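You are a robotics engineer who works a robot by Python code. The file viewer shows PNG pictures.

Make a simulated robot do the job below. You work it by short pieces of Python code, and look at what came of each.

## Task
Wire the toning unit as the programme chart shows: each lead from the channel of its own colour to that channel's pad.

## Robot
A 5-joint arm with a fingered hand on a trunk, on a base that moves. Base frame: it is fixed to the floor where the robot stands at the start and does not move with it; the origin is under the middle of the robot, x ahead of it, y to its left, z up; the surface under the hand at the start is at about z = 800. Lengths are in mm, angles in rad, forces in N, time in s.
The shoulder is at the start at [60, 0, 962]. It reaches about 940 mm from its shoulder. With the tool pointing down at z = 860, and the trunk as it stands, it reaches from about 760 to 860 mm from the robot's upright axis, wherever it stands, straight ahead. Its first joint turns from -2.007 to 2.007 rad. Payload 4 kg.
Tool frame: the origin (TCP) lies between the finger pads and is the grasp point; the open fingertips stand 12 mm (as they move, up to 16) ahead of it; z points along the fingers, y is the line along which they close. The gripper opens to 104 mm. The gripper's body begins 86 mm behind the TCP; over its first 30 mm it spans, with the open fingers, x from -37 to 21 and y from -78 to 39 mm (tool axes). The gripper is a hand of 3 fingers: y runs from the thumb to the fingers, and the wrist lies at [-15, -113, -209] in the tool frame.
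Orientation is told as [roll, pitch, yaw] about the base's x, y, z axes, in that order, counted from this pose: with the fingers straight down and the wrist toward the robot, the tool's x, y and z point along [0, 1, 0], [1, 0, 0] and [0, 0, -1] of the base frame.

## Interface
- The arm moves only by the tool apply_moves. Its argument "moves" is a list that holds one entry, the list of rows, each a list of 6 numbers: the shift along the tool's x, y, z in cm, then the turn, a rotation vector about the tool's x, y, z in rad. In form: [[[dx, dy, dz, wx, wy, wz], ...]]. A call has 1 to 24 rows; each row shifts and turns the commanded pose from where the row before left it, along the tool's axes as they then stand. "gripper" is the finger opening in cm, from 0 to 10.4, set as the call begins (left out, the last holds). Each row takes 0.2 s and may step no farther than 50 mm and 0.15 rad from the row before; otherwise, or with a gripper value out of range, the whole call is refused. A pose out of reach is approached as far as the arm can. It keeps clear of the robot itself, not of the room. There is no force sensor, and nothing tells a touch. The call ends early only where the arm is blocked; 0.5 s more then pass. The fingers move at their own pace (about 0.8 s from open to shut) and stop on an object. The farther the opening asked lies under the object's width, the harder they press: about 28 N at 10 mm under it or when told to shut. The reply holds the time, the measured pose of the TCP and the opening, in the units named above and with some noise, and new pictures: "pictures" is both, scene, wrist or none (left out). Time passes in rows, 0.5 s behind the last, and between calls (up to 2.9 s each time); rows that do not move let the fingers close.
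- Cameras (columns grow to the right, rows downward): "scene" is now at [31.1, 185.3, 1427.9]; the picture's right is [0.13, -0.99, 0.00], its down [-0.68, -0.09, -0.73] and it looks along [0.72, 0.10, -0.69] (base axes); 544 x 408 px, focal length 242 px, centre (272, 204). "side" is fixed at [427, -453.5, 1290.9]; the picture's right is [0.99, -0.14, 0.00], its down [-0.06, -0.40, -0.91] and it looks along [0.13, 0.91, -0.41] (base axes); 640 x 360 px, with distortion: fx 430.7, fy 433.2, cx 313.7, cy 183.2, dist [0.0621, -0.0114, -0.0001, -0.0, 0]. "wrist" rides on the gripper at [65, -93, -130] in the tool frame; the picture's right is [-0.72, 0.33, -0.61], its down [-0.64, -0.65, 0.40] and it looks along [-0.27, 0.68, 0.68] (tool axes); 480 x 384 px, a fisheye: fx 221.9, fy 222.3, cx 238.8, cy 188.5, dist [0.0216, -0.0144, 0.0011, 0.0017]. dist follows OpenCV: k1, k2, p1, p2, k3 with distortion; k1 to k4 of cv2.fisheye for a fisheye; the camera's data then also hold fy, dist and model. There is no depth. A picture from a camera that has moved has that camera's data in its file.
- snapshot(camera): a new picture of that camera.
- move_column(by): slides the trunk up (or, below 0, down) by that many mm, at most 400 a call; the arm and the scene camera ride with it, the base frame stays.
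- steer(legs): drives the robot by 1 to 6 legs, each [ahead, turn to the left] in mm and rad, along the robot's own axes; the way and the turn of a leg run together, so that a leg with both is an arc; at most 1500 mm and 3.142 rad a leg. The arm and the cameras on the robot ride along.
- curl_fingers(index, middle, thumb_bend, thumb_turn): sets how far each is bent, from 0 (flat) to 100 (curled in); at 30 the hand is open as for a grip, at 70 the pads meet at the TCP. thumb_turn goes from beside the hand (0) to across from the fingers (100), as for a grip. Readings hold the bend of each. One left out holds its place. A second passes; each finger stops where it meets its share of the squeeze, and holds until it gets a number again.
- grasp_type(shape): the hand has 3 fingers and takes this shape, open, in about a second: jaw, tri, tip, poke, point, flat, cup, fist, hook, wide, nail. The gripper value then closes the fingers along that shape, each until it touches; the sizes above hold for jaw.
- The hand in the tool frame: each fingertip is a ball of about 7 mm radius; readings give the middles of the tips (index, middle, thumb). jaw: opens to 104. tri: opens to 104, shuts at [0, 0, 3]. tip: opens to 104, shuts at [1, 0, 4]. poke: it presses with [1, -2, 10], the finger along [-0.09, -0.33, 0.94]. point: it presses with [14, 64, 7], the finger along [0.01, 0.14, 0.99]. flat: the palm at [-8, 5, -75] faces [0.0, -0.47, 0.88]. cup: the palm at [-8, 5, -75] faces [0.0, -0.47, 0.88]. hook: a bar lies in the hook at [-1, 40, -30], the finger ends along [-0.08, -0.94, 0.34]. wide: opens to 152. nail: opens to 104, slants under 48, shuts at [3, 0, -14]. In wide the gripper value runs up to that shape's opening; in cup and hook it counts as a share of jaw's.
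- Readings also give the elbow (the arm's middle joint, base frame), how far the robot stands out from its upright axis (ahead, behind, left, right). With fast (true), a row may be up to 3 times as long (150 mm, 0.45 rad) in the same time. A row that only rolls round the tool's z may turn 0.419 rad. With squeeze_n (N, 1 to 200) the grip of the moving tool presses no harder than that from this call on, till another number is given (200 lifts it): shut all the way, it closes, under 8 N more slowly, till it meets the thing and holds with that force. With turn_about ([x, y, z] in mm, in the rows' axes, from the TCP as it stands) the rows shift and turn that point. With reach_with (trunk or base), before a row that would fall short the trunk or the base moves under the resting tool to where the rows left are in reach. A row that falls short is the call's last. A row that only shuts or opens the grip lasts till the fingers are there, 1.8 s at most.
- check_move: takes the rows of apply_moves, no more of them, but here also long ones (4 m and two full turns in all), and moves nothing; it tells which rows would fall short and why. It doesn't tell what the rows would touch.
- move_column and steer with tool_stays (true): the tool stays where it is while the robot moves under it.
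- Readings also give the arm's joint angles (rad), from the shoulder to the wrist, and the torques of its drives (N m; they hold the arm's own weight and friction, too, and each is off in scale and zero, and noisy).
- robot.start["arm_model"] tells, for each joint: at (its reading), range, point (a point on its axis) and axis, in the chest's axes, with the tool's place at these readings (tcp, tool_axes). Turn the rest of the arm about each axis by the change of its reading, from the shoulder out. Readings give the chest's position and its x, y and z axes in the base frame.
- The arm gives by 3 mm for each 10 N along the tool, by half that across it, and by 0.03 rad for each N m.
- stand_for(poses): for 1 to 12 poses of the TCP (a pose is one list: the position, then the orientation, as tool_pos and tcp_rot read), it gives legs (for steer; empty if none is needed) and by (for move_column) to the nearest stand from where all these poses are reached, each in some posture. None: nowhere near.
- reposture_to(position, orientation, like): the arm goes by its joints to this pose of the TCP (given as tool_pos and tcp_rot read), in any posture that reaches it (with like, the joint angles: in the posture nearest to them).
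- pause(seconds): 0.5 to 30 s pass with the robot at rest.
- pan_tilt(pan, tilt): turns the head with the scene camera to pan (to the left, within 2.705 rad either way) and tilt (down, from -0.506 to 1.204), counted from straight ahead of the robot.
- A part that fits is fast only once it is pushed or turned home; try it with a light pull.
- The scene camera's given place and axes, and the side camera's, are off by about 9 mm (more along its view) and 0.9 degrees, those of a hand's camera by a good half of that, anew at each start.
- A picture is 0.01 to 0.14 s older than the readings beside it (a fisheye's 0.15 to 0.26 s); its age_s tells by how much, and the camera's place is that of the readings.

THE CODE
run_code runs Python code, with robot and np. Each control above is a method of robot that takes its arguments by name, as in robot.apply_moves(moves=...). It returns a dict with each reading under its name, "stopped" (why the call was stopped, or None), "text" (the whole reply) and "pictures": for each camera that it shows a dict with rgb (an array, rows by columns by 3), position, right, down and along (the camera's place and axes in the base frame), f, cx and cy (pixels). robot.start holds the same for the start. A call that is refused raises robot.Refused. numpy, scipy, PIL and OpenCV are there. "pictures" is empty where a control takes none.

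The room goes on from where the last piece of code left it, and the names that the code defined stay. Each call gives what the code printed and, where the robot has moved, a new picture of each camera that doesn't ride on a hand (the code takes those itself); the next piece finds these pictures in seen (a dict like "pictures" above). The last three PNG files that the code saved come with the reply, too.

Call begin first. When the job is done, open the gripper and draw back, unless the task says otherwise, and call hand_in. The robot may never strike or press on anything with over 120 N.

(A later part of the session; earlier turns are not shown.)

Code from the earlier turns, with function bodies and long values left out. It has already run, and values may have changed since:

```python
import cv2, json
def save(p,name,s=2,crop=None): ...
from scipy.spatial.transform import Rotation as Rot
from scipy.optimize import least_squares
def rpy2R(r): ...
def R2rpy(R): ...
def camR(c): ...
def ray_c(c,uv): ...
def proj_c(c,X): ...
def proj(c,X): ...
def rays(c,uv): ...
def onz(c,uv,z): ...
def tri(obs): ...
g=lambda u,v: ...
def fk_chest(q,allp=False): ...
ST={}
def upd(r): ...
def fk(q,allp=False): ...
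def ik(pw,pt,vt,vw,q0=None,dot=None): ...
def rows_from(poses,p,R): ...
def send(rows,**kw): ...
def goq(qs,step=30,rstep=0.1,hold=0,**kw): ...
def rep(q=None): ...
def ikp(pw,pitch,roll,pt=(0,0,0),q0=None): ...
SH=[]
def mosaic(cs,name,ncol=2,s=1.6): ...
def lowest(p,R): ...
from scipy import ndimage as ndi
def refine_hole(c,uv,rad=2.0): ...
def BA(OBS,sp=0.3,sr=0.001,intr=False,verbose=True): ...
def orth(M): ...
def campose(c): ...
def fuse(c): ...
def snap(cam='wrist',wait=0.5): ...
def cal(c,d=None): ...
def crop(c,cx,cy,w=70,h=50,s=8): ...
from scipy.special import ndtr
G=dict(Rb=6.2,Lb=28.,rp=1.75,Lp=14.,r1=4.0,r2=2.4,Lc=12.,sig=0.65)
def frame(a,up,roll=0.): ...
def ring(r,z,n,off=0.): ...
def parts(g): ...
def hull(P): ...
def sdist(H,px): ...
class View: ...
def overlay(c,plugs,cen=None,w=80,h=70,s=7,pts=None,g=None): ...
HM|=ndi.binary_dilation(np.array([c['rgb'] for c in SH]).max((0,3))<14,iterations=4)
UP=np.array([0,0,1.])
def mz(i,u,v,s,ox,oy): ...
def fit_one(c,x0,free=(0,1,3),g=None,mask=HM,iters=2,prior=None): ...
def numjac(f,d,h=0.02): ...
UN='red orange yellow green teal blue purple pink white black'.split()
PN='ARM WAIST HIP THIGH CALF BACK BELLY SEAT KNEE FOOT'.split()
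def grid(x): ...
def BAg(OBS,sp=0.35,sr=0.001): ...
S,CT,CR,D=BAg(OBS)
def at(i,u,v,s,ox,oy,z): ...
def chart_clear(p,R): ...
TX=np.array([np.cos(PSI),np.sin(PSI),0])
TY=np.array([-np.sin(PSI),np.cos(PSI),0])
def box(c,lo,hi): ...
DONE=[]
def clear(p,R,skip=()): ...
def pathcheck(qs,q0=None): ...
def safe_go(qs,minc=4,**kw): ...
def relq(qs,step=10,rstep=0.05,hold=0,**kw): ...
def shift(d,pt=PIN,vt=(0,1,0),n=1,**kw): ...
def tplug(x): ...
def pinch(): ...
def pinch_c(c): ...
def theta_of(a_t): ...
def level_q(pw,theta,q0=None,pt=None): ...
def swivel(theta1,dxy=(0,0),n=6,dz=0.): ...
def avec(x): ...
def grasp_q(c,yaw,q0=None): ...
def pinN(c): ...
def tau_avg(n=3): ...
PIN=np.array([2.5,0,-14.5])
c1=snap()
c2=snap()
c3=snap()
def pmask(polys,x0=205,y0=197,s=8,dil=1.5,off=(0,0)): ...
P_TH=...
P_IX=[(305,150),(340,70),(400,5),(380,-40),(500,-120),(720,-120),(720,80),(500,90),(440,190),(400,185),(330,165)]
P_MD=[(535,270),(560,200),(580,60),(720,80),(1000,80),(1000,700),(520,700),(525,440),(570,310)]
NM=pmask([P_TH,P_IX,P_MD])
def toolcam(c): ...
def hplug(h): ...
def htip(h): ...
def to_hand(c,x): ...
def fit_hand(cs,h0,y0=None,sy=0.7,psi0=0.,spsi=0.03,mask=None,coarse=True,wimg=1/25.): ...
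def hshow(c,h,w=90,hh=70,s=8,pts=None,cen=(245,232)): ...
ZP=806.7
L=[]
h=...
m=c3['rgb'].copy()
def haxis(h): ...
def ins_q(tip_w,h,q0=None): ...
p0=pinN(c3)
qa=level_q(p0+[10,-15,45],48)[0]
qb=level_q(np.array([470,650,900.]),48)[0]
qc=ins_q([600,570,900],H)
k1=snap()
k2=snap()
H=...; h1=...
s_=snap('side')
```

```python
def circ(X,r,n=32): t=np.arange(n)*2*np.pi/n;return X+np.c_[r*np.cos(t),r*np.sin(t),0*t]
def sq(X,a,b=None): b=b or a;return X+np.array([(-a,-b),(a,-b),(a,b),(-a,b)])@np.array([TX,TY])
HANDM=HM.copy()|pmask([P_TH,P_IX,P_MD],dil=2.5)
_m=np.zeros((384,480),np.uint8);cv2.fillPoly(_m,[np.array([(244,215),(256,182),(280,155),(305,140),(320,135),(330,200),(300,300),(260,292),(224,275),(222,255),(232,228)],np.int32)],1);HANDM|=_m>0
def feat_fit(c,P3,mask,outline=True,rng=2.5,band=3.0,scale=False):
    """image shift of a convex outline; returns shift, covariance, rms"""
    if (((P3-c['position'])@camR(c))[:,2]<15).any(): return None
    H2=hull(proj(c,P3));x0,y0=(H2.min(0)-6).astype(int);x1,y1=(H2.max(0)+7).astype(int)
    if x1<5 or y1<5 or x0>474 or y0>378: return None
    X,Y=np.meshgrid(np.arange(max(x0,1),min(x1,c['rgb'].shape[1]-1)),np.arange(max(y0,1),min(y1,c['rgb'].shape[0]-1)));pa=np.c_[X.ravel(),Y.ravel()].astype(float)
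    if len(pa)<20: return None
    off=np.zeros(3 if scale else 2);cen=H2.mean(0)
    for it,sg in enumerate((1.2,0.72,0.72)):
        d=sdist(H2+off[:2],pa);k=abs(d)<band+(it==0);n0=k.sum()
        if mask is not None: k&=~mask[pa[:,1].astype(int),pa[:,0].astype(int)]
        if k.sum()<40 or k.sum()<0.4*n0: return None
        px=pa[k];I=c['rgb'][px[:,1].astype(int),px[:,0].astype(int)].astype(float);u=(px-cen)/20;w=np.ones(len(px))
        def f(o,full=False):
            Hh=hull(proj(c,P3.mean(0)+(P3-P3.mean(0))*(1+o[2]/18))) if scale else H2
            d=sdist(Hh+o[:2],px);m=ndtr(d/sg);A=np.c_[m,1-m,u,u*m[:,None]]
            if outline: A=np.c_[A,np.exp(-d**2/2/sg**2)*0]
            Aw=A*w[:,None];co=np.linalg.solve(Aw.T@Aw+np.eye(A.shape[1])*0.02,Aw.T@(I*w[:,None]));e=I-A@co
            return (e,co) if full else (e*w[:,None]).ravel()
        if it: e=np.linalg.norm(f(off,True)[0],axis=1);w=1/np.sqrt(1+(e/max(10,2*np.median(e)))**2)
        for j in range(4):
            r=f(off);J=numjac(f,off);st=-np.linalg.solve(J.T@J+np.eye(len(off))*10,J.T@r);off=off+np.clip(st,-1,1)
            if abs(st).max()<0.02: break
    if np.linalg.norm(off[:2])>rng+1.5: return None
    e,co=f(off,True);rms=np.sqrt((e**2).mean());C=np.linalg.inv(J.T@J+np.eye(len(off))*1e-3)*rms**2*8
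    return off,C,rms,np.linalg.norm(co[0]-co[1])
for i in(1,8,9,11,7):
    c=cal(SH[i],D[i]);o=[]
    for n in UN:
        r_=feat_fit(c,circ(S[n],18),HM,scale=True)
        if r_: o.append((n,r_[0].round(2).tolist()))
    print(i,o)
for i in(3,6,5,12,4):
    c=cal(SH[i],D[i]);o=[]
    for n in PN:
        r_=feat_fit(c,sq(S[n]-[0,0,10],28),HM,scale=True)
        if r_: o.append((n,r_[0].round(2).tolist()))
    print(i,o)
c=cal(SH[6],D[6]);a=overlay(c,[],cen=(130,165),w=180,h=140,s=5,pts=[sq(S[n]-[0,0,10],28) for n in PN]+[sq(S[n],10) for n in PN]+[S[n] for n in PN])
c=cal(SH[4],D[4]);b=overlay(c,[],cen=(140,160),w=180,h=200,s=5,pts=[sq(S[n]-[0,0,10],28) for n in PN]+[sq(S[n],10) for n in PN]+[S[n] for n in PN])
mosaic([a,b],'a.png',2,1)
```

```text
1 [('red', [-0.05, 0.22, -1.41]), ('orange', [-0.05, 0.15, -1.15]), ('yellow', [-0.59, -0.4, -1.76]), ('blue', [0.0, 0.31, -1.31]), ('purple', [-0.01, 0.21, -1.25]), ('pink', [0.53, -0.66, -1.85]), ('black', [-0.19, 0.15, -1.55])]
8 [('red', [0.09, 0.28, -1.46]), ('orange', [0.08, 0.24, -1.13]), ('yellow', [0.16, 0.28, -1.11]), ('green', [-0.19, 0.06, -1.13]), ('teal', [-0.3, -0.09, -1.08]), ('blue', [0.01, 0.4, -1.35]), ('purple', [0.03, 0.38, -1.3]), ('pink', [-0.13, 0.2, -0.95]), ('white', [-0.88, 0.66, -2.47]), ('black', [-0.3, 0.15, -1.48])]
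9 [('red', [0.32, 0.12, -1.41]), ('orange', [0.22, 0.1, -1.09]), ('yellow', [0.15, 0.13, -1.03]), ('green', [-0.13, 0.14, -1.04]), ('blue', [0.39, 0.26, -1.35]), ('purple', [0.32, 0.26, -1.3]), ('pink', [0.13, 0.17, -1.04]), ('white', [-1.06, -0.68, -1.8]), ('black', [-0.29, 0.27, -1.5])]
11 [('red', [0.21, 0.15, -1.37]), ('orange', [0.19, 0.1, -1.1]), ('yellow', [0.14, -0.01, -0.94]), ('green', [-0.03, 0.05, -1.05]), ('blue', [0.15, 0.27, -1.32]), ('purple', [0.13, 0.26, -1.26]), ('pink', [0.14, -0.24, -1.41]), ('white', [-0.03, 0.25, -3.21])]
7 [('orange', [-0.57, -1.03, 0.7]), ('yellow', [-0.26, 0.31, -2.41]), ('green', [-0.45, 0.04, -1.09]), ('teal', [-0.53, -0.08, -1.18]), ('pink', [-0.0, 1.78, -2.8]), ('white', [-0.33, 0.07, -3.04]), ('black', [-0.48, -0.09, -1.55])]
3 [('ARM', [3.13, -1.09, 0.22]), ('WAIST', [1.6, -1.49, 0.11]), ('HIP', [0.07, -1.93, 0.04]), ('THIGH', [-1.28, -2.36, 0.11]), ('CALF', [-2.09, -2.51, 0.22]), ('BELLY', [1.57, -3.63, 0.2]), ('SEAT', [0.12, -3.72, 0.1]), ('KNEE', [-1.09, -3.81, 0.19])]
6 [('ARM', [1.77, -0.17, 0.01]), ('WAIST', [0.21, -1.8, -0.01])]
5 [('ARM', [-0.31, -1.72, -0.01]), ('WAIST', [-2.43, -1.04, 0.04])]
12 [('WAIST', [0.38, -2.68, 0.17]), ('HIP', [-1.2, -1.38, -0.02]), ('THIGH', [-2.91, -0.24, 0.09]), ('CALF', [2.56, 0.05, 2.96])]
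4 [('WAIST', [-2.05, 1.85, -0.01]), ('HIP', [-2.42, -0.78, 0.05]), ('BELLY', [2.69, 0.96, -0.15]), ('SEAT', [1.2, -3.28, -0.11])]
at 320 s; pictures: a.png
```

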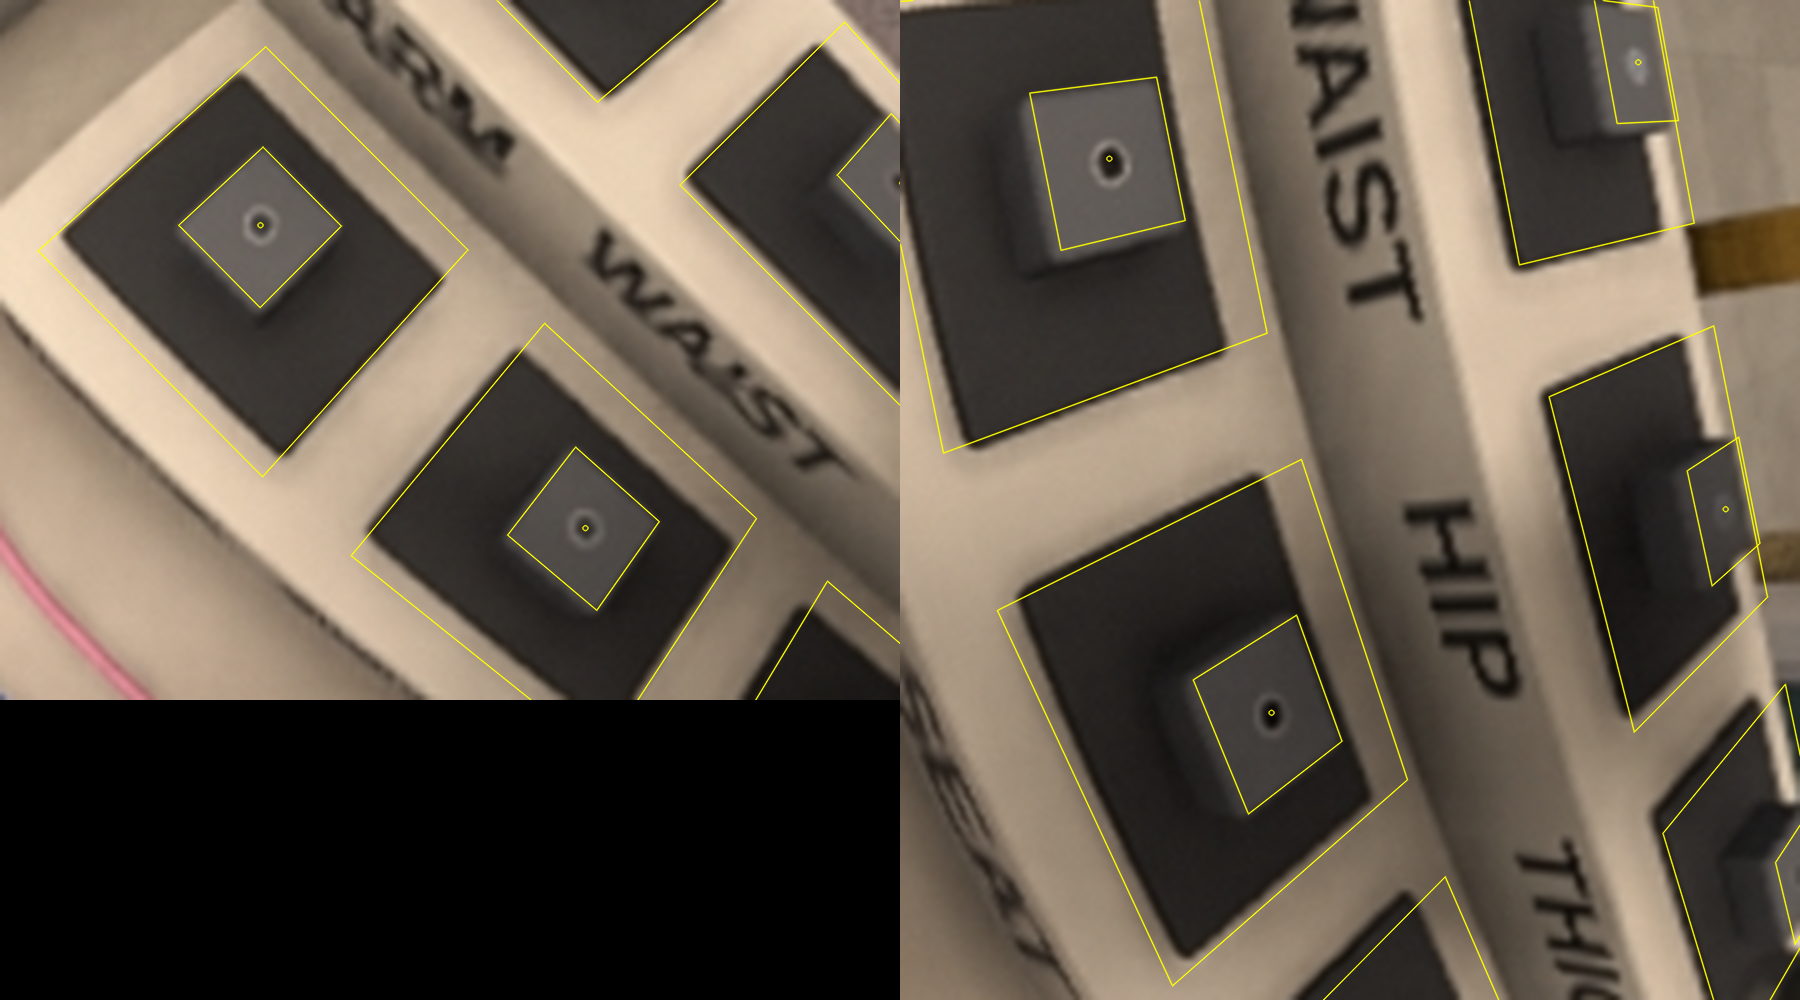

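```python
def feat_px(c,P3,mask,band=3.0):
    if (((P3-c['position'])@camR(c))[:,2]<15).any(): return None
    H2=hull(proj(c,P3));x0,y0=(H2.min(0)-6).astype(int);x1,y1=(H2.max(0)+7).astype(int);hh,ww=c['rgb'].shape[:2]
    X,Y=np.meshgrid(np.arange(max(x0,1),min(x1,ww-1)),np.arange(max(y0,1),min(y1,hh-1)));pa=np.c_[X.ravel(),Y.ravel()].astype(float)
    if len(pa)<20: return None
    k=abs(sdist(H2,pa))<band;n0=cv2.arcLength(H2.astype(np.float32),True)*2*band
    if mask is not None: k&=~mask[pa[:,1].astype(int),pa[:,0].astype(int)]
    if k.sum()<40 or k.sum()<0.35*n0: return None
    px=pa[k];return px,c['rgb'][px[:,1].astype(int),px[:,0].astype(int)].astype(float)
def feat_res(H2,px,I,w,sg,outline):
    d=sdist(H2,px);m=ndtr(d/sg);u=(px-px.mean(0))/20;A=np.c_[m,1-m,u,u*m[:,None]]
    if outline: A=np.c_[A,np.exp(-d**2/2/sg**2)]
    Aw=A*w[:,None];co=np.linalg.solve(Aw.T@Aw+np.eye(A.shape[1])*0.02,Aw.T@(I*w[:,None]));return I-A@co
def robw(e): e=np.linalg.norm(e,axis=1);return 1/np.sqrt(1+(e/max(8,2*np.median(e)))**2)
FP=dict(U=np.array([16.7,-0.5]),P=np.array([23.,26,0,0,-12.]))
def fshape(n,par=None):
    if n in UN: p=FP['U'] if par is None else par;return circ(S[n]+[0,0,p[1]],p[0])
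    p=FP['P'] if par is None else par;return sq(S[n]+p[2]*TX+p[3]*TY+p[4]*UP,p[0],p[1])
for key,ns,ids in(('U',UN,(1,8,9,11,7,2,10)),('P',PN,(3,6,5,12,4,13,2))):
    for it,sg in enumerate((1.5,1.0,0.72,0.72)):
        F_=[]
        for i in ids:
            c=cal(SH[i],D[i])
            for n in ns:
                o=feat_px(c,fshape(n),HM,3+(it<2))
                if o: F_.append((c,n,*o,robw(feat_res(hull(proj(c,fshape(n))),*o,np.ones(len(o[0])),sg,key=='U'))))
        p0=FP[key].copy()
        f=lambda d:np.concatenate([(feat_res(hull(proj(c,fshape(n,p0+d))),px,I,w,sg,key=='U')*w[:,None]).ravel() for c,n,px,I,w in F_])
        FP[key]=p0+least_squares(f,np.zeros(len(p0)),jac=lambda d:numjac(f,d),max_nfev=6).x
    print(key,FP[key])
def feat_shift(c,n,mask):
    P3=fshape(n);o=feat_px(c,P3,mask,3.5)
    if o is None: return None
    px,I=o;H2=hull(proj(c,P3));off=np.zeros(2);w=np.ones(len(px));ol=n in UN
    for it,sg in enumerate((1.2,0.72,0.72)):
        if it: w=robw(feat_res(H2+off,px,I,w,sg,ol))
        f=lambda d:(feat_res(H2+d,px,I,w,sg,ol and it>0)*w[:,None]).ravel()
        for j in range(4):
            r=f(off);J=numjac(f,off);st=-np.linalg.solve(J.T@J+np.eye(2)*10,J.T@r);off=off+np.clip(st,-1,1)
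            if abs(st).max()<0.02: break
    if np.linalg.norm(off)>3.5: return None
    return off,np.linalg.inv(J.T@J+np.eye(2)*1e-3)*r.var()*10+np.eye(2)*0.07**2
def locate(c,names,mask=None,skip=(),verbose=True,sp=0.5,sr=0.0012):
    mask=HANDM if mask is None else mask;d=np.zeros(6)
    for rep_ in range(2):
        cc=cal(c,d);ob=[]
        for n in names:
            if n in skip: continue
            o=feat_shift(cc,n,mask)
            if o: X=fshape(n).mean(0);ob.append((n,X,proj(cc,X)[0]+o[0],np.linalg.cholesky(np.linalg.inv(o[1])).T))
        if not ob: print('no features');return d,np.full(3,sp)
        def f(x):
            dd=x*[1,1,1,.001,.001,.001];k=cal(c,dd)
            return np.r_[np.concatenate([W@(proj(k,X)[0]-uv) for n,X,uv,W in ob]),dd[:3]/sp,dd[3:]/sr]
        s=least_squares(f,d/[1,1,1,.001,.001,.001],loss='soft_l1',f_scale=1.5,jac=lambda x:numjac(f,x,0.01));d=s.x*[1,1,1,.001,.001,.001]
    sd=np.sqrt(np.diag(np.linalg.inv(s.jac.T@s.jac)))[:3]
    if verbose: k=cal(c,d);print('  loc',d[:3].round(2),(d[3:]*1000).round(1),'sd',sd.round(2),' '.join(f"{n}:{np.linalg.norm(proj(k,X)[0]-uv):.1f}" for n,X,uv,W in ob))
    return d,sd
for i in(1,8,9,7,3,6,5,12,4):
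    print(i,D[i][:3].round(2),(D[i][3:]*1000).round(1));locate(SH[i],UN+PN,mask=HM)
```

```text
U [16.199 -0.443]
P [ 23.482  28.949   0.006   0.028 -14.683]
1 [-0.08 -0.08 -0.06] [-0.4 -0.2  0.2]
  loc [ 0.08 -0.11 -0.25] [1.  0.5 1.1] sd [0.1  0.07 0.11] red:0.0 orange:0.0 yellow:0.1 green:0.2 blue:0.1 purple:0.0 pink:0.0 black:0.1 ARM:0.1 WAIST:0.0 HIP:0.0 THIGH:0.1 CALF:0.1 BACK:0.3 BELLY:0.2 SEAT:0.4
8 [-0.79 -0.45  0.48] [ 0.6  0.1 -1. ]
  loc [-0.71 -0.47  0.4 ] [ 1.   1.6 -1. ] sd [0.06 0.05 0.05] red:0.2 orange:0.1 yellow:0.1 green:0.1 teal:0.3 blue:0.0 purple:0.1 pink:0.0 white:0.1 black:0.2 WAIST:0.1 HIP:0.1 THIGH:0.1 CALF:0.2 BACK:0.3 BELLY:0.1 SEAT:0.1 KNEE:0.1 FOOT:0.4
9 [ 0.46  0.49 -0.02] [-0.   0.   0.7]
  loc [0.6  0.43 0.04] [0.7 3.5 1.6] sd [0.08 0.05 0.11] red:0.1 orange:0.1 yellow:0.1 green:0.4 blue:0.1 purple:0.1 pink:0.0 white:0.1 black:0.1
7 [ 0.11  0.57 -0.09] [-0.5 -0.1  0.2]
  loc [0.22 0.8  0.02] [-2.3 -4.5  0.3] sd [0.09 0.1  0.05] yellow:0.2 green:0.1 teal:0.2 white:0.0 black:0.2 ARM:0.9 WAIST:0.8 HIP:0.4 THIGH:0.1 BACK:0.4 BELLY:0.2 SEAT:0.8
3 [ 0.03 -0.05  0.17] [-0.1 -0.1 -0.5]
  loc [ 0.12 -0.31 -0.25] [ 0.8 -0.1  0. ] sd [0.13 0.12 0.13] ARM:0.2 WAIST:0.1 HIP:0.1 THIGH:0.1 CALF:0.1 BACK:0.4 BELLY:0.2 SEAT:0.1 KNEE:0.0 FOOT:0.2
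6 [-0.12  0.19  0.18] [-0.4 -0.   1. ]
  loc [-0.09  0.01 -0.27] [-0.1 -0.5  0.4] sd [0.09 0.07 0.08] teal:0.3 ARM:0.1 WAIST:0.3 HIP:0.1 BACK:0.2 BELLY:0.2 SEAT:0.1 KNEE:0.4 FOOT:0.2
5 [0.02 0.23 0.13] [ 0.6 -0.1 -0.3]
  loc [ 0.24  0.   -0.29] [ 1.8 -0.1  0.6] sd [0.12 0.09 0.17] teal:0.1 ARM:0.0 WAIST:0.1 BACK:0.4 BELLY:0.1
12 [0.27 0.16 0.21] [ 0.5 -0.1 -0.4]
  loc [ 0.57 -0.02 -0.36] [ 0.6  0.4 -0.8] sd [0.09 0.08 0.12] WAIST:0.0 HIP:0.0 THIGH:0.2 CALF:0.0 SEAT:0.4 KNEE:0.2
4 [ 0.1   0.12 -0.87] [-1.6 -0.3  0.9]
  loc [ 0.01  0.58 -0.35] [-0.6 -0.6  1.7] sd [0.11 0.08 0.08] ARM:0.7 WAIST:0.4 HIP:0.2 THIGH:0.5 CALF:0.3 BACK:0.2 BELLY:0.5 SEAT:0.1 KNEE:0.3 FOOT:0.5
at 320 s; pictures: none, as the robot has not moved
```

```python
k=snap();h1,sd_,e=fit_hand(k,H,y0=-1.6,coarse=False);print(h1,htip(h1));H=h1
n='green';qs=[ins_q(S[n]+[-90,0,30],H),ins_q(S[n]+[0,0,25],H),ins_q(S[n]+[0,0,8],H)]
print(pathcheck(qs));goq(qs,step=15,rstep=0.08)
def measure(n,H,y0=-1.6,names=None,fit=True,**kw):
    k=snap();d,sd=locate(k,names or (UN if n in UN else PN),skip=[n]+DONE)
    if fit: H,sdt,e=fit_hand(k,H,y0=y0,**kw);print('  hand',H.round(3),'tip',htip(H).round(2),'sd',sdt.round(2),np.round(e,1))
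    R=Rot.from_rotvec(d[3:]).as_matrix()@k['R'];p=k['p']+d[:3];k['d']=d;k['H']=H.copy()
    k['err']=err=p+R@htip(H)-S[n];k['ax']=R@haxis(H)
    print('  tip-hole',err.round(2),'axis',k['ax'].round(3),'tau',k['tau'],'w',ST['r']['width'])
    return k,H,err
def mshow(k,n,s=8,w=90,hh=80):
    c=cal(k,k['d']);R=Rot.from_rotvec(k['d'][3:]).as_matrix()@k['R'];p=k['p']+k['d'][:3];o,F=hplug(k['H'])
    return overlay(c,[(p+R@o,R@F)],cen=proj(c,p+R@o)[0],w=w,h=hh,s=s,pts=[circ(S[n],2.0),fshape(n)])
def sshow(n,s=14,w=50,hh=46,k=None):
    s_=snap('side',wait=0);ims=[s_['rgb'].astype(float)]+[robot.snapshot(camera='side')['pictures']['side']['rgb'].astype(float) for i in range(2)]
    s_['rgb']=np.mean(ims,0).round().astype(np.uint8);uv=proj(s_,S[n]+[0,0,20])[0];return crop(s_,uv[0],uv[1],w,hh,s)[0]
k,H,err=measure(n,H)
mosaic([mshow(k,n),sshow(n)],'a.png',2,1);save(k,'b.png',2)
```

```text
[  2.891  -1.921 -11.857   0.988  -0.011  -0.03 ] [24.975 -2.2    2.689]
(23.5, 'chart')
  loc [ 0.07  0.7  -0.2 ] [-0.1 -1.   1.3] sd [0.08 0.05 0.05] red:0.1 orange:0.0 yellow:0.1 teal:0.1 purple:0.0 pink:0.6 white:0.2 black:0.1
  hand [  2.639  -1.701 -11.599   1.     -0.016  -0.08 ] tip [24.88 -2.13  2.7 ] sd [0.55 0.68 0.82] [ 5.6 10.5]
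  tip-hole [-0.14 -0.24 10.96] axis [-0.004 -0.006 -1.   ] tau [ -1.42 -21.72  -7.97  -1.16   0.21] w 7.5
at 325 s; pictures: scene, side, a.png, b.png
```

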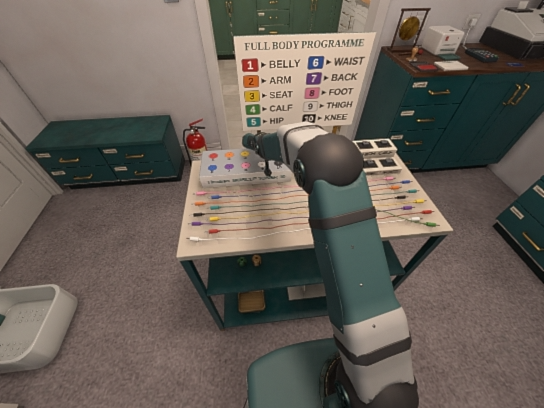

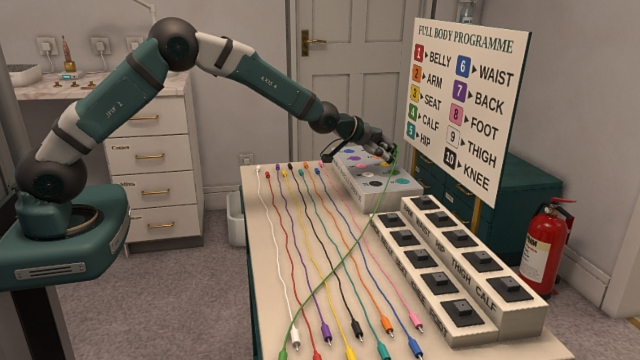

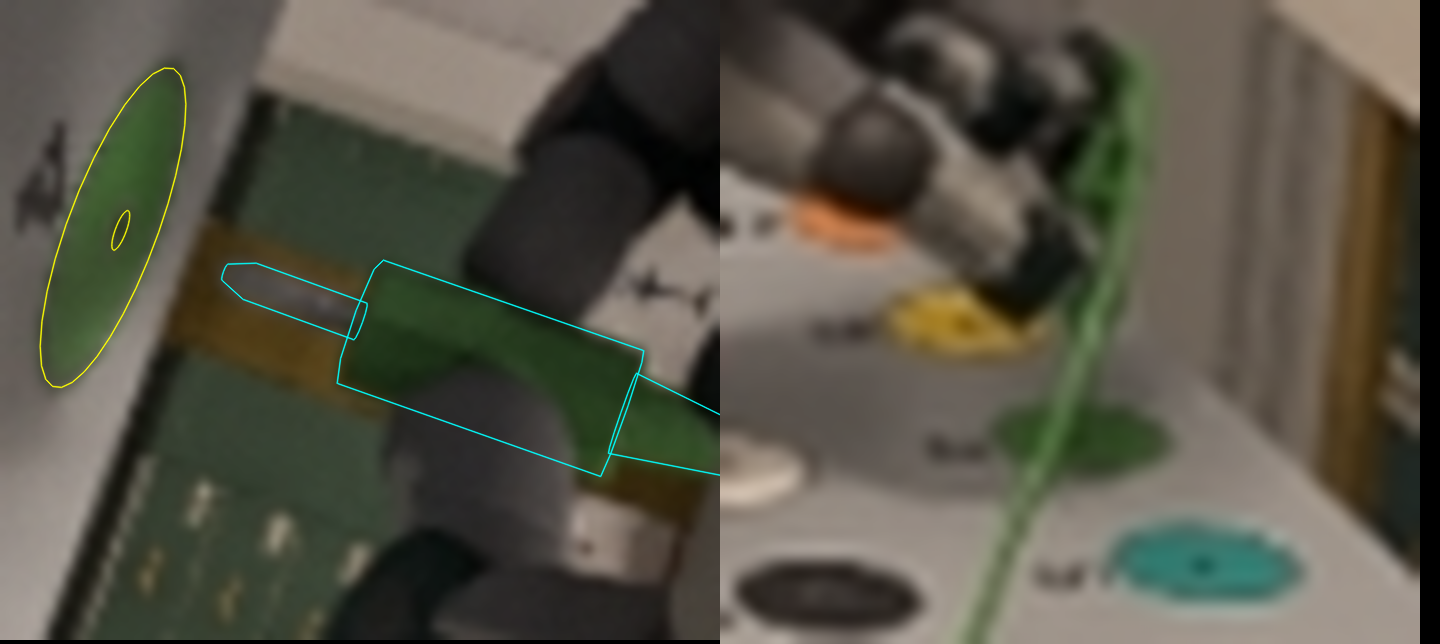

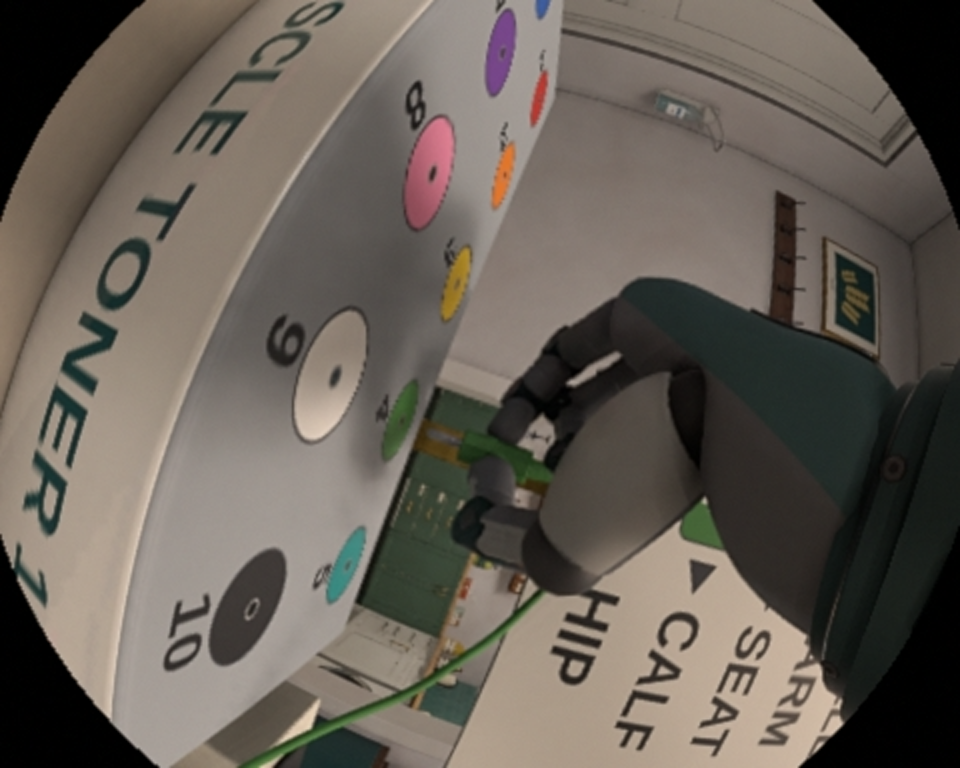

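```python
def tshift(d,H,ax=None,n=1,step=3,**kw):
    """shift the pin tip by d; if ax (measured world axis) is given also turn it upright"""
    p,R=fk(ST['q']);a=R@haxis(H);want=a if ax is None else a+(-UP-ax)
    qs=[ik(p+R@htip(H)+np.array(d,float)*(i+1)/n,htip(H),haxis(H),a+(want-a)*(i+1)/n)[0] for i in range(n)]
    return relq(qs,step=step,**kw)
L=[]
tshift([-err[0],-err[1],3-err[2]],H);k,H,err=measure(n,H,coarse=False);L.append(mshow(k,n,s=6));t0=tau_avg()
for i in range(3):
    tshift([0,0,-2.0],H);k,H,err=measure(n,H,coarse=False);L.append(mshow(k,n,s=6));print('   dtau',ST['tau']-t0)
    if ST['tau'][3]-t0[3]>0.5: break
mosaic(L,'a.png',2,1)
```

```text
loc [0.24 0.75 0.33] [ 0.6 -2.3  1.4] sd [0.1  0.05 0.06] red:0.1 orange:0.2 yellow:0.1 teal:0.1 purple:0.0 pink:1.0 white:0.5 black:0.1
  hand [  2.701  -1.741 -11.693   1.     -0.013  -0.108] tip [24.95 -2.09  2.59] sd [0.65 0.77 0.94] [ 6.1 12.4]
  tip-hole [0.91 0.14 3.05] axis [-0.003 -0.003 -1.   ] tau [ -1.19 -21.32  -7.63  -1.17   0.17] w 7.5
  loc [0.38 0.68 0.16] [ 0.5 -2.6  1.6] sd [0.1  0.05 0.05] red:0.2 orange:0.1 yellow:0.1 teal:0.1 purple:0.0 pink:1.0 white:0.5 black:0.1
  hand [  2.807  -1.738 -11.633   1.013  -0.012  -0.121] tip [25.24 -2.07  2.36] sd [0.64 0.77 0.94] [ 6.  12.2]
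  tip-hole [-0.32  1.48  0.78] axis [-0.013  0.004 -1.   ] tau [ -1.29 -21.68  -7.74  -1.18   0.15] w 7.5
   dtau [ 0.05   0.12  -0.01  -0.027 -0.023]
  loc [0.19 0.78 0.41] [ 0.3 -1.8  1.6] sd [0.11 0.05 0.05] red:0.1 orange:0.2 yellow:0.1 teal:0.2 purple:0.0 pink:1.2 white:0.6 black:0.1
  hand [  2.595  -1.598 -11.507   1.011  -0.016  -0.132] tip [25.   -2.03  2.53] sd [0.63 0.77 0.94] [ 6.5 13.1]
  tip-hole [-0.06  0.18 -0.65] axis [-0.013 -0.001 -1.   ] tau [ -1.15 -20.91  -7.85  -1.17   0.17] w 7.5
   dtau [ 0.19   0.89  -0.12  -0.017 -0.003]
  loc [ 0.4   0.86 -0.19] [ 0.8 -1.5  1.9] sd [0.11 0.05 0.06] red:0.1 orange:0.1 yellow:0.4 teal:0.1 purple:0.1 pink:1.3 white:0.5 black:0.1
  hand [  2.248  -1.346 -11.237   0.99   -0.013  -0.096] tip [24.35 -1.68  3.28] sd [0.64 0.76 0.91] [ 6.4 13.5]
  tip-hole [ 1.17  0.44 -2.65] axis [ 0.007 -0.007 -1.   ] tau [ -0.62 -20.82  -7.13  -0.85   0.18] w 7.6
   dtau [0.72  0.98  0.6   0.303 0.007]
at 331 s; pictures: scene, side, a.png
```

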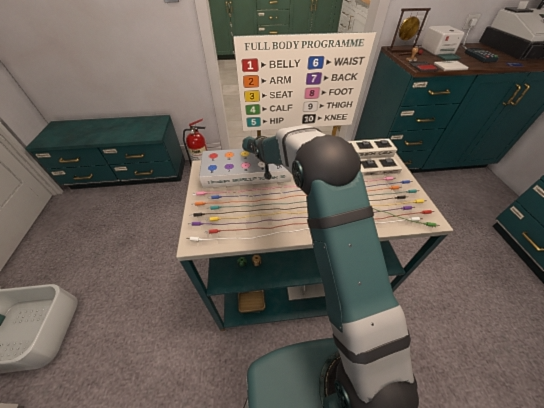

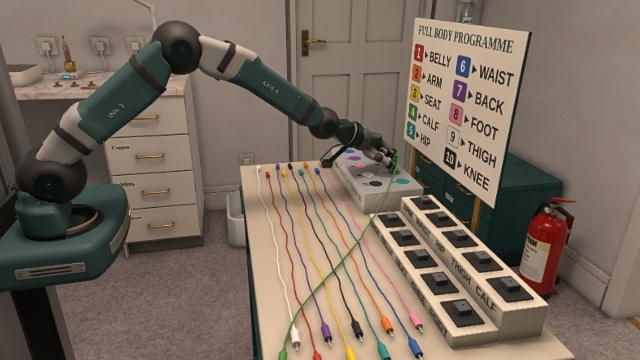

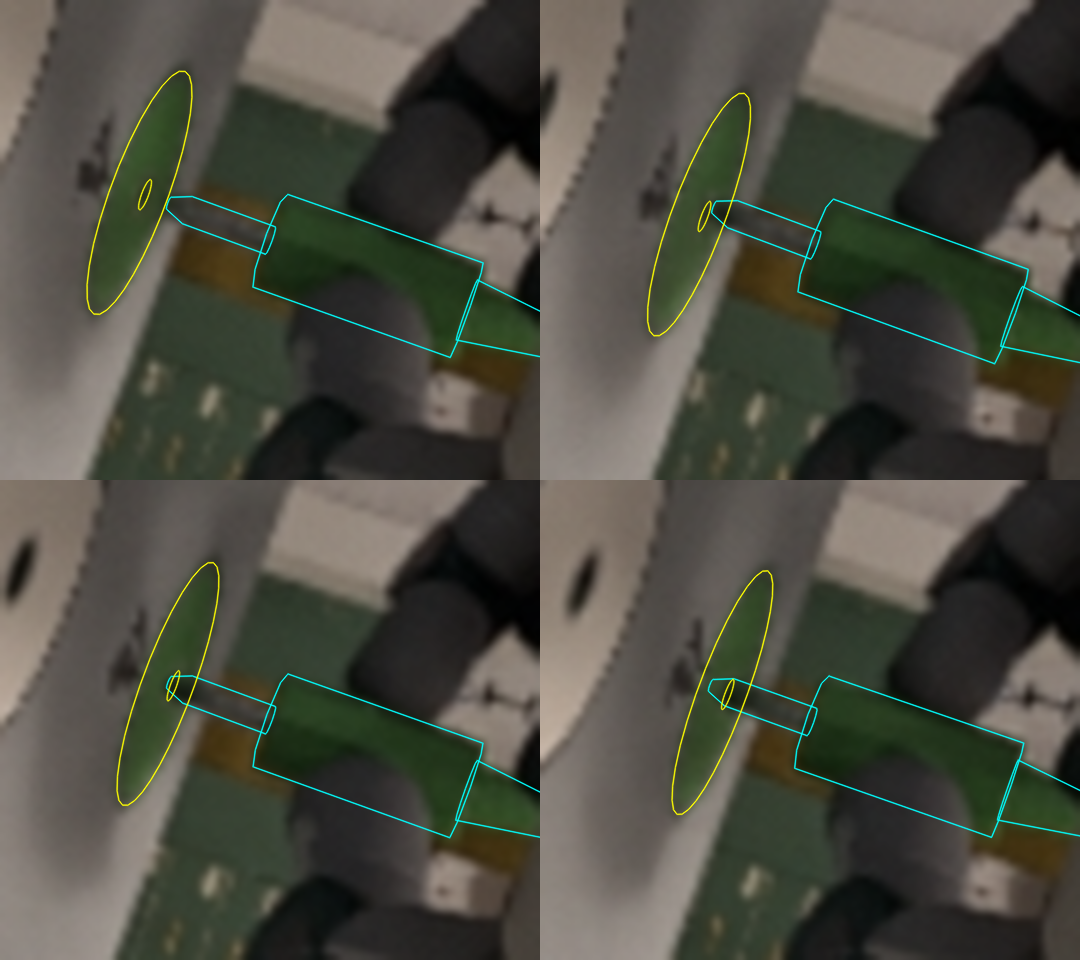

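```python
def force(dt):
    """external force at the pinch from the torque change (shoulder yaw, pitch, elbow, wrist pitch)"""
    q=ST['q'];J=numjac(lambda d:(lambda o:o[0]+o[1]@PIN)(fk(q+d))/1000,np.zeros(5),1e-4)
    W=np.diag([1/0.3,1/0.35,1/0.25,1/0.06,1/0.05]);A=W@J.T
    return -np.linalg.solve(A.T@A+np.eye(3)*0.01,A.T@(W@dt))
L=[]
for i in range(4):
    tshift([0,0,-2.5],H);k,H,err=measure(n,H,coarse=False);L.append(mshow(k,n,s=6));F=force(ST['tau']-t0);print('   dtau',ST['tau']-t0,'F',F.round(1))
    if F[2]>7: break
mosaic(L,'a.png',2,1)
```

```text
loc [0.15 0.11 0.45] [ 0.4 -2.2  1. ] sd [0.09 0.05 0.06] red:0.4 orange:0.1 yellow:0.1 teal:0.1 purple:0.0 pink:1.3 white:0.4 black:0.1
  hand [  1.81   -1.377 -11.632   0.966  -0.032  -0.079] tip [23.56 -2.22  3.39] sd [0.62 0.75 0.9 ] [ 6.9 13.4]
  tip-hole [ 0.57  0.29 -4.46] axis [ 0.012 -0.034 -0.999] tau [ -1.16 -19.54  -6.05  -0.49   0.19] w 7.6
   dtau [0.18  2.26  1.68  0.663 0.017] F [0.8 0.5 2.9]
  loc [0.76 0.47 0.43] [-0.1 -2.6  0.9] sd [0.1  0.05 0.08] red:0.3 orange:0.2 yellow:0.5 teal:0.2 purple:0.1 pink:1.6 white:0.4 black:0.1
  hand [  2.164  -1.887 -12.419   0.955  -0.033  -0.088] tip [23.74 -2.76  2.85] sd [0.54 0.67 0.79] [ 6.7 13.2]
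  tip-hole [-0.3   0.32 -6.46] axis [ 0.021 -0.04  -0.999] tau [ -1.17 -19.53  -6.71  -0.6    0.23] w 7.6
   dtau [0.17  2.27  1.02  0.553 0.057] F [-0.6  0.1  3. ]
  loc [0.15 0.33 0.09] [-0.  -2.2  1.5] sd [0.11 0.06 0.06] red:0.3 orange:0.2 yellow:0.3 teal:0.1 purple:0.1 pink:1.5 white:0.5 black:0.1
  hand [  1.971  -2.017 -12.572   0.945  -0.024  -0.078] tip [23.39 -2.64  2.92] sd [0.6  0.74 0.88] [ 6.7 12.2]
  tip-hole [ 0.89  0.5  -7.73] axis [ 0.036 -0.036 -0.999] tau [ -1.54 -17.7   -5.2   -0.12   0.22] w 7.6
   dtau [-0.2    4.1    2.53   1.033  0.047] F [-0.1 -0.2  5.4]
  loc [0.24 0.4  0.01] [-0.9 -0.7  1.2] sd [0.12 0.06 0.09] red:0.5 orange:0.6 yellow:0.8 teal:0.3 purple:0.1 pink:2.1 white:0.6 black:0.1
  hand [  1.143  -2.032 -12.789   0.941  -0.017  -0.069] tip [22.52 -2.48  2.78] sd [0.62 0.75 0.89] [ 7.1 12.3]
  tip-hole [ 0.97  0.4  -8.79] axis [ 0.04  -0.032 -0.999] tau [ -1.48 -17.31  -4.93  -0.11   0.29] w 7.6
   dtau [-0.14   4.49   2.8    1.043  0.117] F [-0.7 -0.4  6. ]
at 335 s; pictures: scene, side, a.png
```

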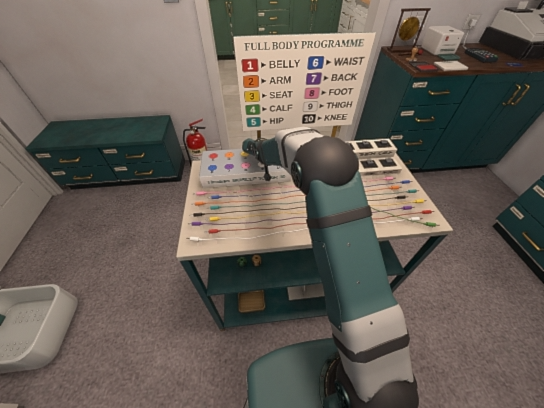

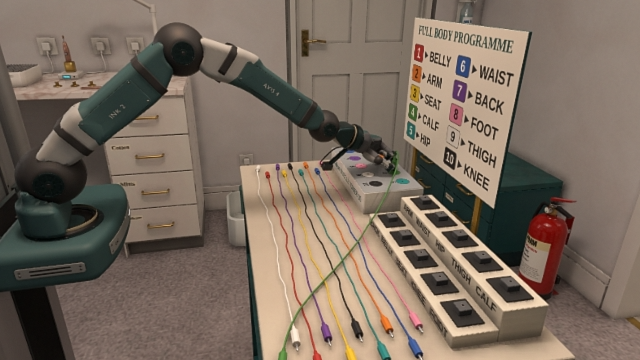

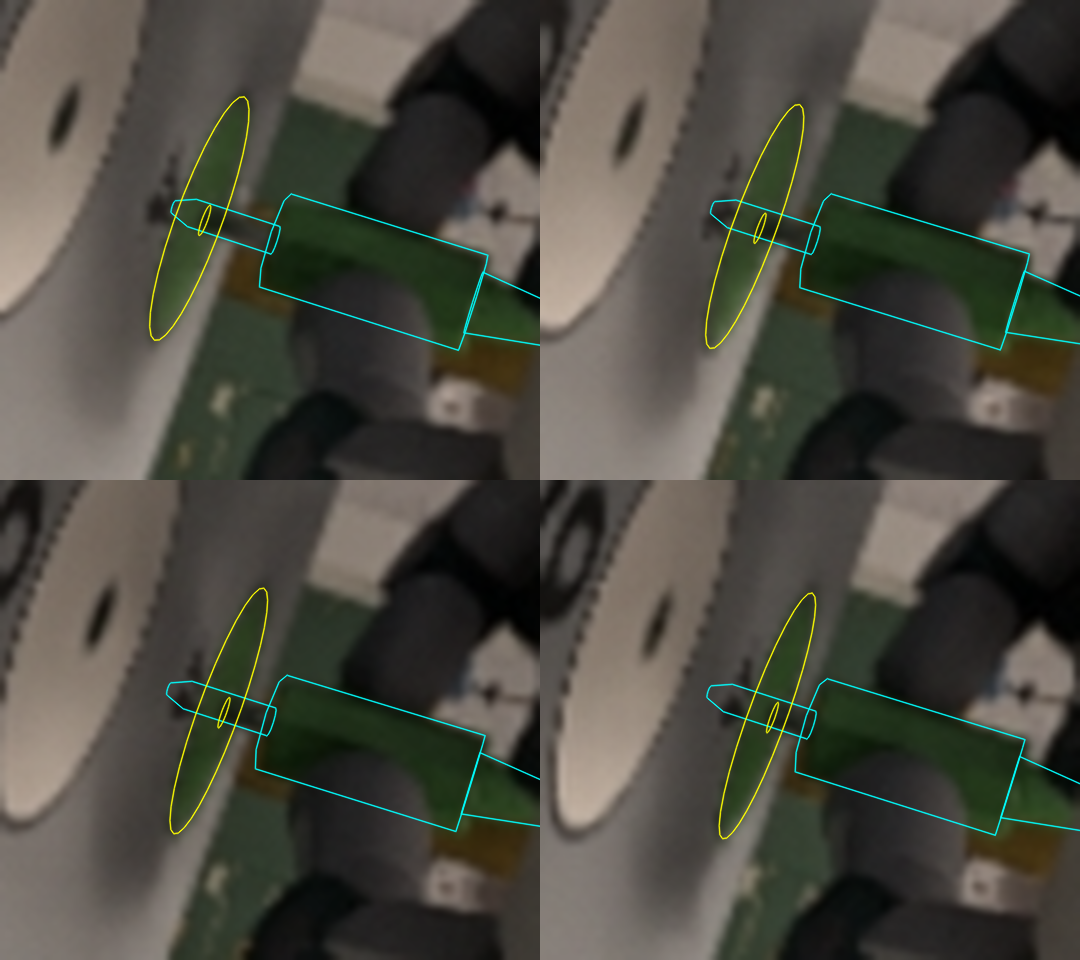

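```python
L=[]
for i in range(4):
    tshift([-0.2,0,-2.5],H,squeeze_n=8);k,H,err=measure(n,H,coarse=False);L.append(mshow(k,n,s=6));F=force(ST['tau']-t0);print('   dtau',ST['tau']-t0,'F',F.round(1),'pinch z',(k['p']+k['d'][:3]+k['R']@PIN-S[n]).round(1))
    if F[2]>13: break
mosaic(L,'a.png',2,1)
```

```text
loc [ 0.42  0.63 -0.51] [-0.5  4.   1.8] sd [0.11 0.08 0.12] red:1.5 orange:0.5 yellow:1.1 teal:3.3 blue:0.6 purple:0.1 pink:2.2 white:0.2 black:0.2
  hand [ -1.663  -1.773 -12.62    1.004  -0.016   0.558] tip [20.65 -2.2   1.57] sd [0.58 0.74 0.93] [ 7.8 14.6]
  tip-hole [  0.56   0.28 -10.15] axis [-0.02  -0.002 -1.   ] tau [ -1.31 -18.42  -5.69  -0.2    0.3 ] w 7.6
   dtau [0.03  3.38  2.04  0.953 0.127] F [0.6 0.1 4.4] pinch z [-1.5  3.7 13.8]
  loc [-0.07  0.46  0.03] [0.1 1.5 1.3] sd [0.11 0.07 0.09] red:1.6 orange:0.7 yellow:1.6 blue:2.2 purple:0.1 pink:2.7 white:0.2 black:0.1
  hand [ -4.54   -1.533 -13.756   0.985   0.006   0.589] tip [17.49 -1.39  0.87] sd [0.76 0.85 1.14] [ 6.2 11.9]
  tip-hole [ 1.91  0.48 -9.61] axis [ 0.01   0.007 -1.   ] tau [ -1.8  -18.42  -5.7   -0.38   0.3 ] w 7.6
   dtau [-0.46   3.38   2.03   0.773  0.127] F [-0.5 -0.8  4.6] pinch z [-1.6  3.8 11.3]
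  loc [ 0.91 -0.1  -0.22] [-0.3  0.8  0. ] sd [0.12 0.08 0.08] red:1.6 orange:1.3 yellow:1.2 purple:0.2 pink:2.7 white:0.2 black:0.1
  hand [ -5.915  -1.495 -14.415   0.976   0.013   0.604] tip [15.99 -1.16  0.4 ] sd [0.8  0.92 1.2 ] [ 6.9 16. ]
  tip-hole [  2.38   0.2  -10.47] axis [ 0.022  0.01  -1.   ] tau [ -1.05 -18.23  -5.73  -0.34   0.28] w 7.6
   dtau [0.29  3.57  2.    0.813 0.107] F [-1.   0.1  4.8] pinch z [-1.6  3.5  9. ]
  loc [ 0.09 -0.34  0.04] [-0.2  0.4 -0.8] sd [0.12 0.08 0.08] red:2.5 orange:1.2 yellow:2.1 purple:0.2 white:0.1 black:0.1
  hand [ -8.933  -1.674 -17.125   0.987   0.002   0.539] tip [13.13 -1.63 -2.55] sd [0.93 0.99 1.22] [ 6.6 14.5]
  tip-hole [ 1.1  -0.03 -8.35] axis [ 0.008  0.006 -1.   ] tau [  0.01 -17.23  -4.47   0.08   0.25] w 7.5
   dtau [1.35  4.57  3.26  1.233 0.077] F [0.5 1.9 5.9] pinch z [-1.9  3.2  7.1]
at 340 s; pictures: scene, side, a.png
```

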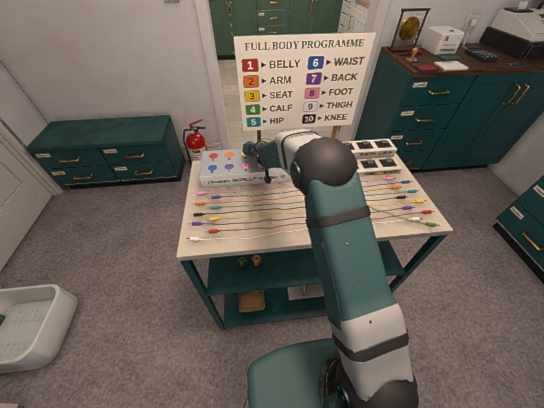

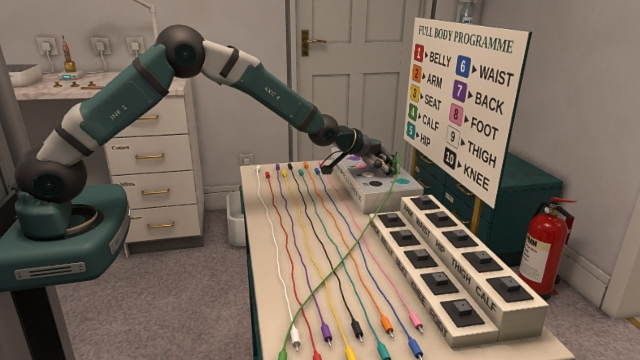

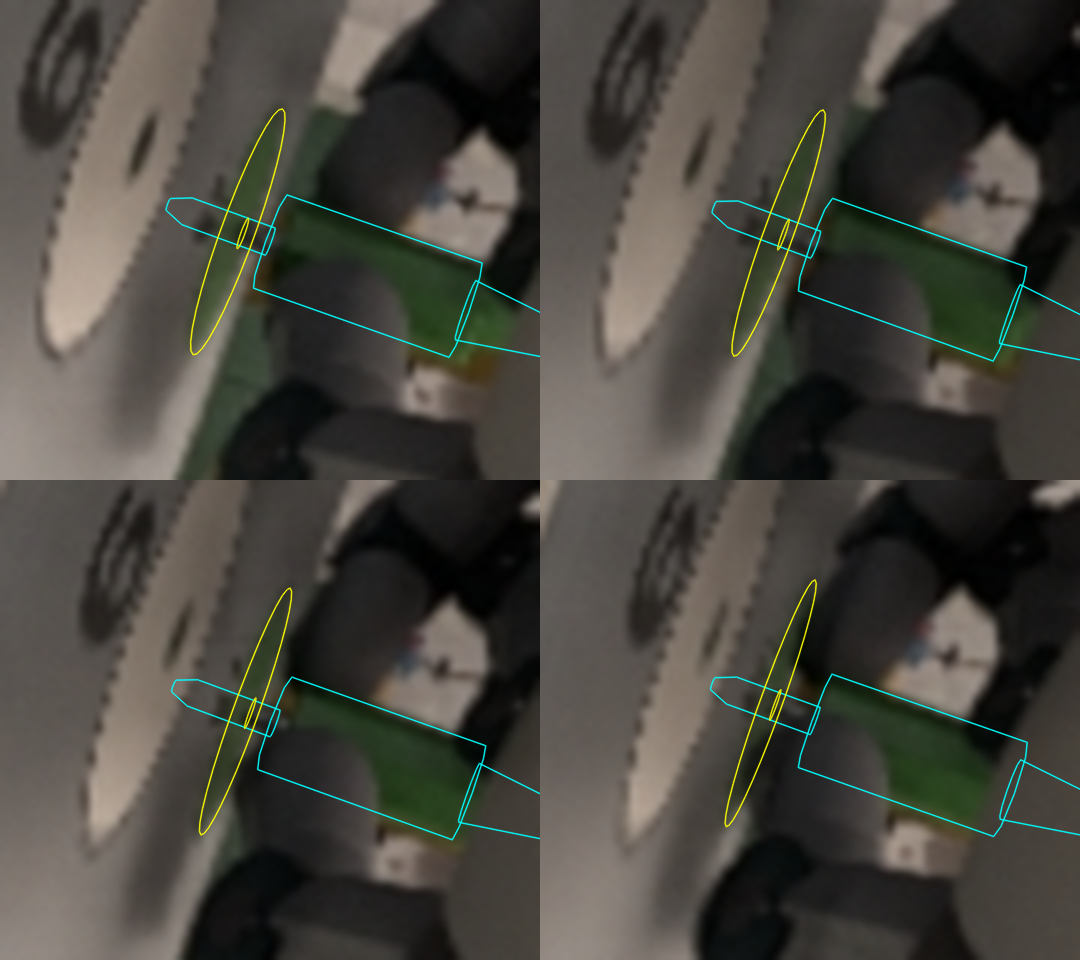

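```python
def pinch_err(k,n): return k['p']+k['d'][:3]+Rot.from_rotvec(k['d'][3:]).as_matrix()@k['R']@PIN-S[n]
def look(n,depth=9,skip=()):
    k=snap();d,sd=locate(k,(UN if n in UN else PN),skip=[n]+DONE+list(skip),verbose=False);k['d']=d
    print('  pinch-hole',pinch_err(k,n).round(1),'tips',ST['tips'][[0,2]].ravel(),ST['r']['shape'],'w',ST['r']['width'],'F',force(ST['tau']-t0).round(1));return k
def sockshow(k,n,depth,s=6,w=90,hh=80):
    c=cal(k,k['d']);o=S[n]+UP*(G['Lp']-depth);return overlay(c,[(o,frame(-UP,TX))],cen=proj(c,S[n]+UP*10)[0],w=w,h=hh,s=s,pts=[circ(S[n],2.0)])
send([[0.]*6]*2,squeeze_n=1);L=[]
tshift([0,0,9],H,n=3);k=look(n);L.append(sockshow(k,n,9))
r=send([[0.]*6]*3,gripper=1.8);k=look(n);L.append(sockshow(k,n,9))
mosaic(L,'a.png',2,1.4)
```

```text
pinch-hole [-1.6  3.2 13.1] tips [  3.6   9.6 -13.2   2.9 -12.3 -15.1] fingers w 8.2 F [-1.8  1.  -0.8]
  pinch-hole [-1.7  3.3 13.8] tips [  1.6  16.6 -12.6   3.  -17.1 -14.4] nail w 18.1 F [-0.5 -0.3  1.8]
at 345 s; pictures: scene, side, a.png
```

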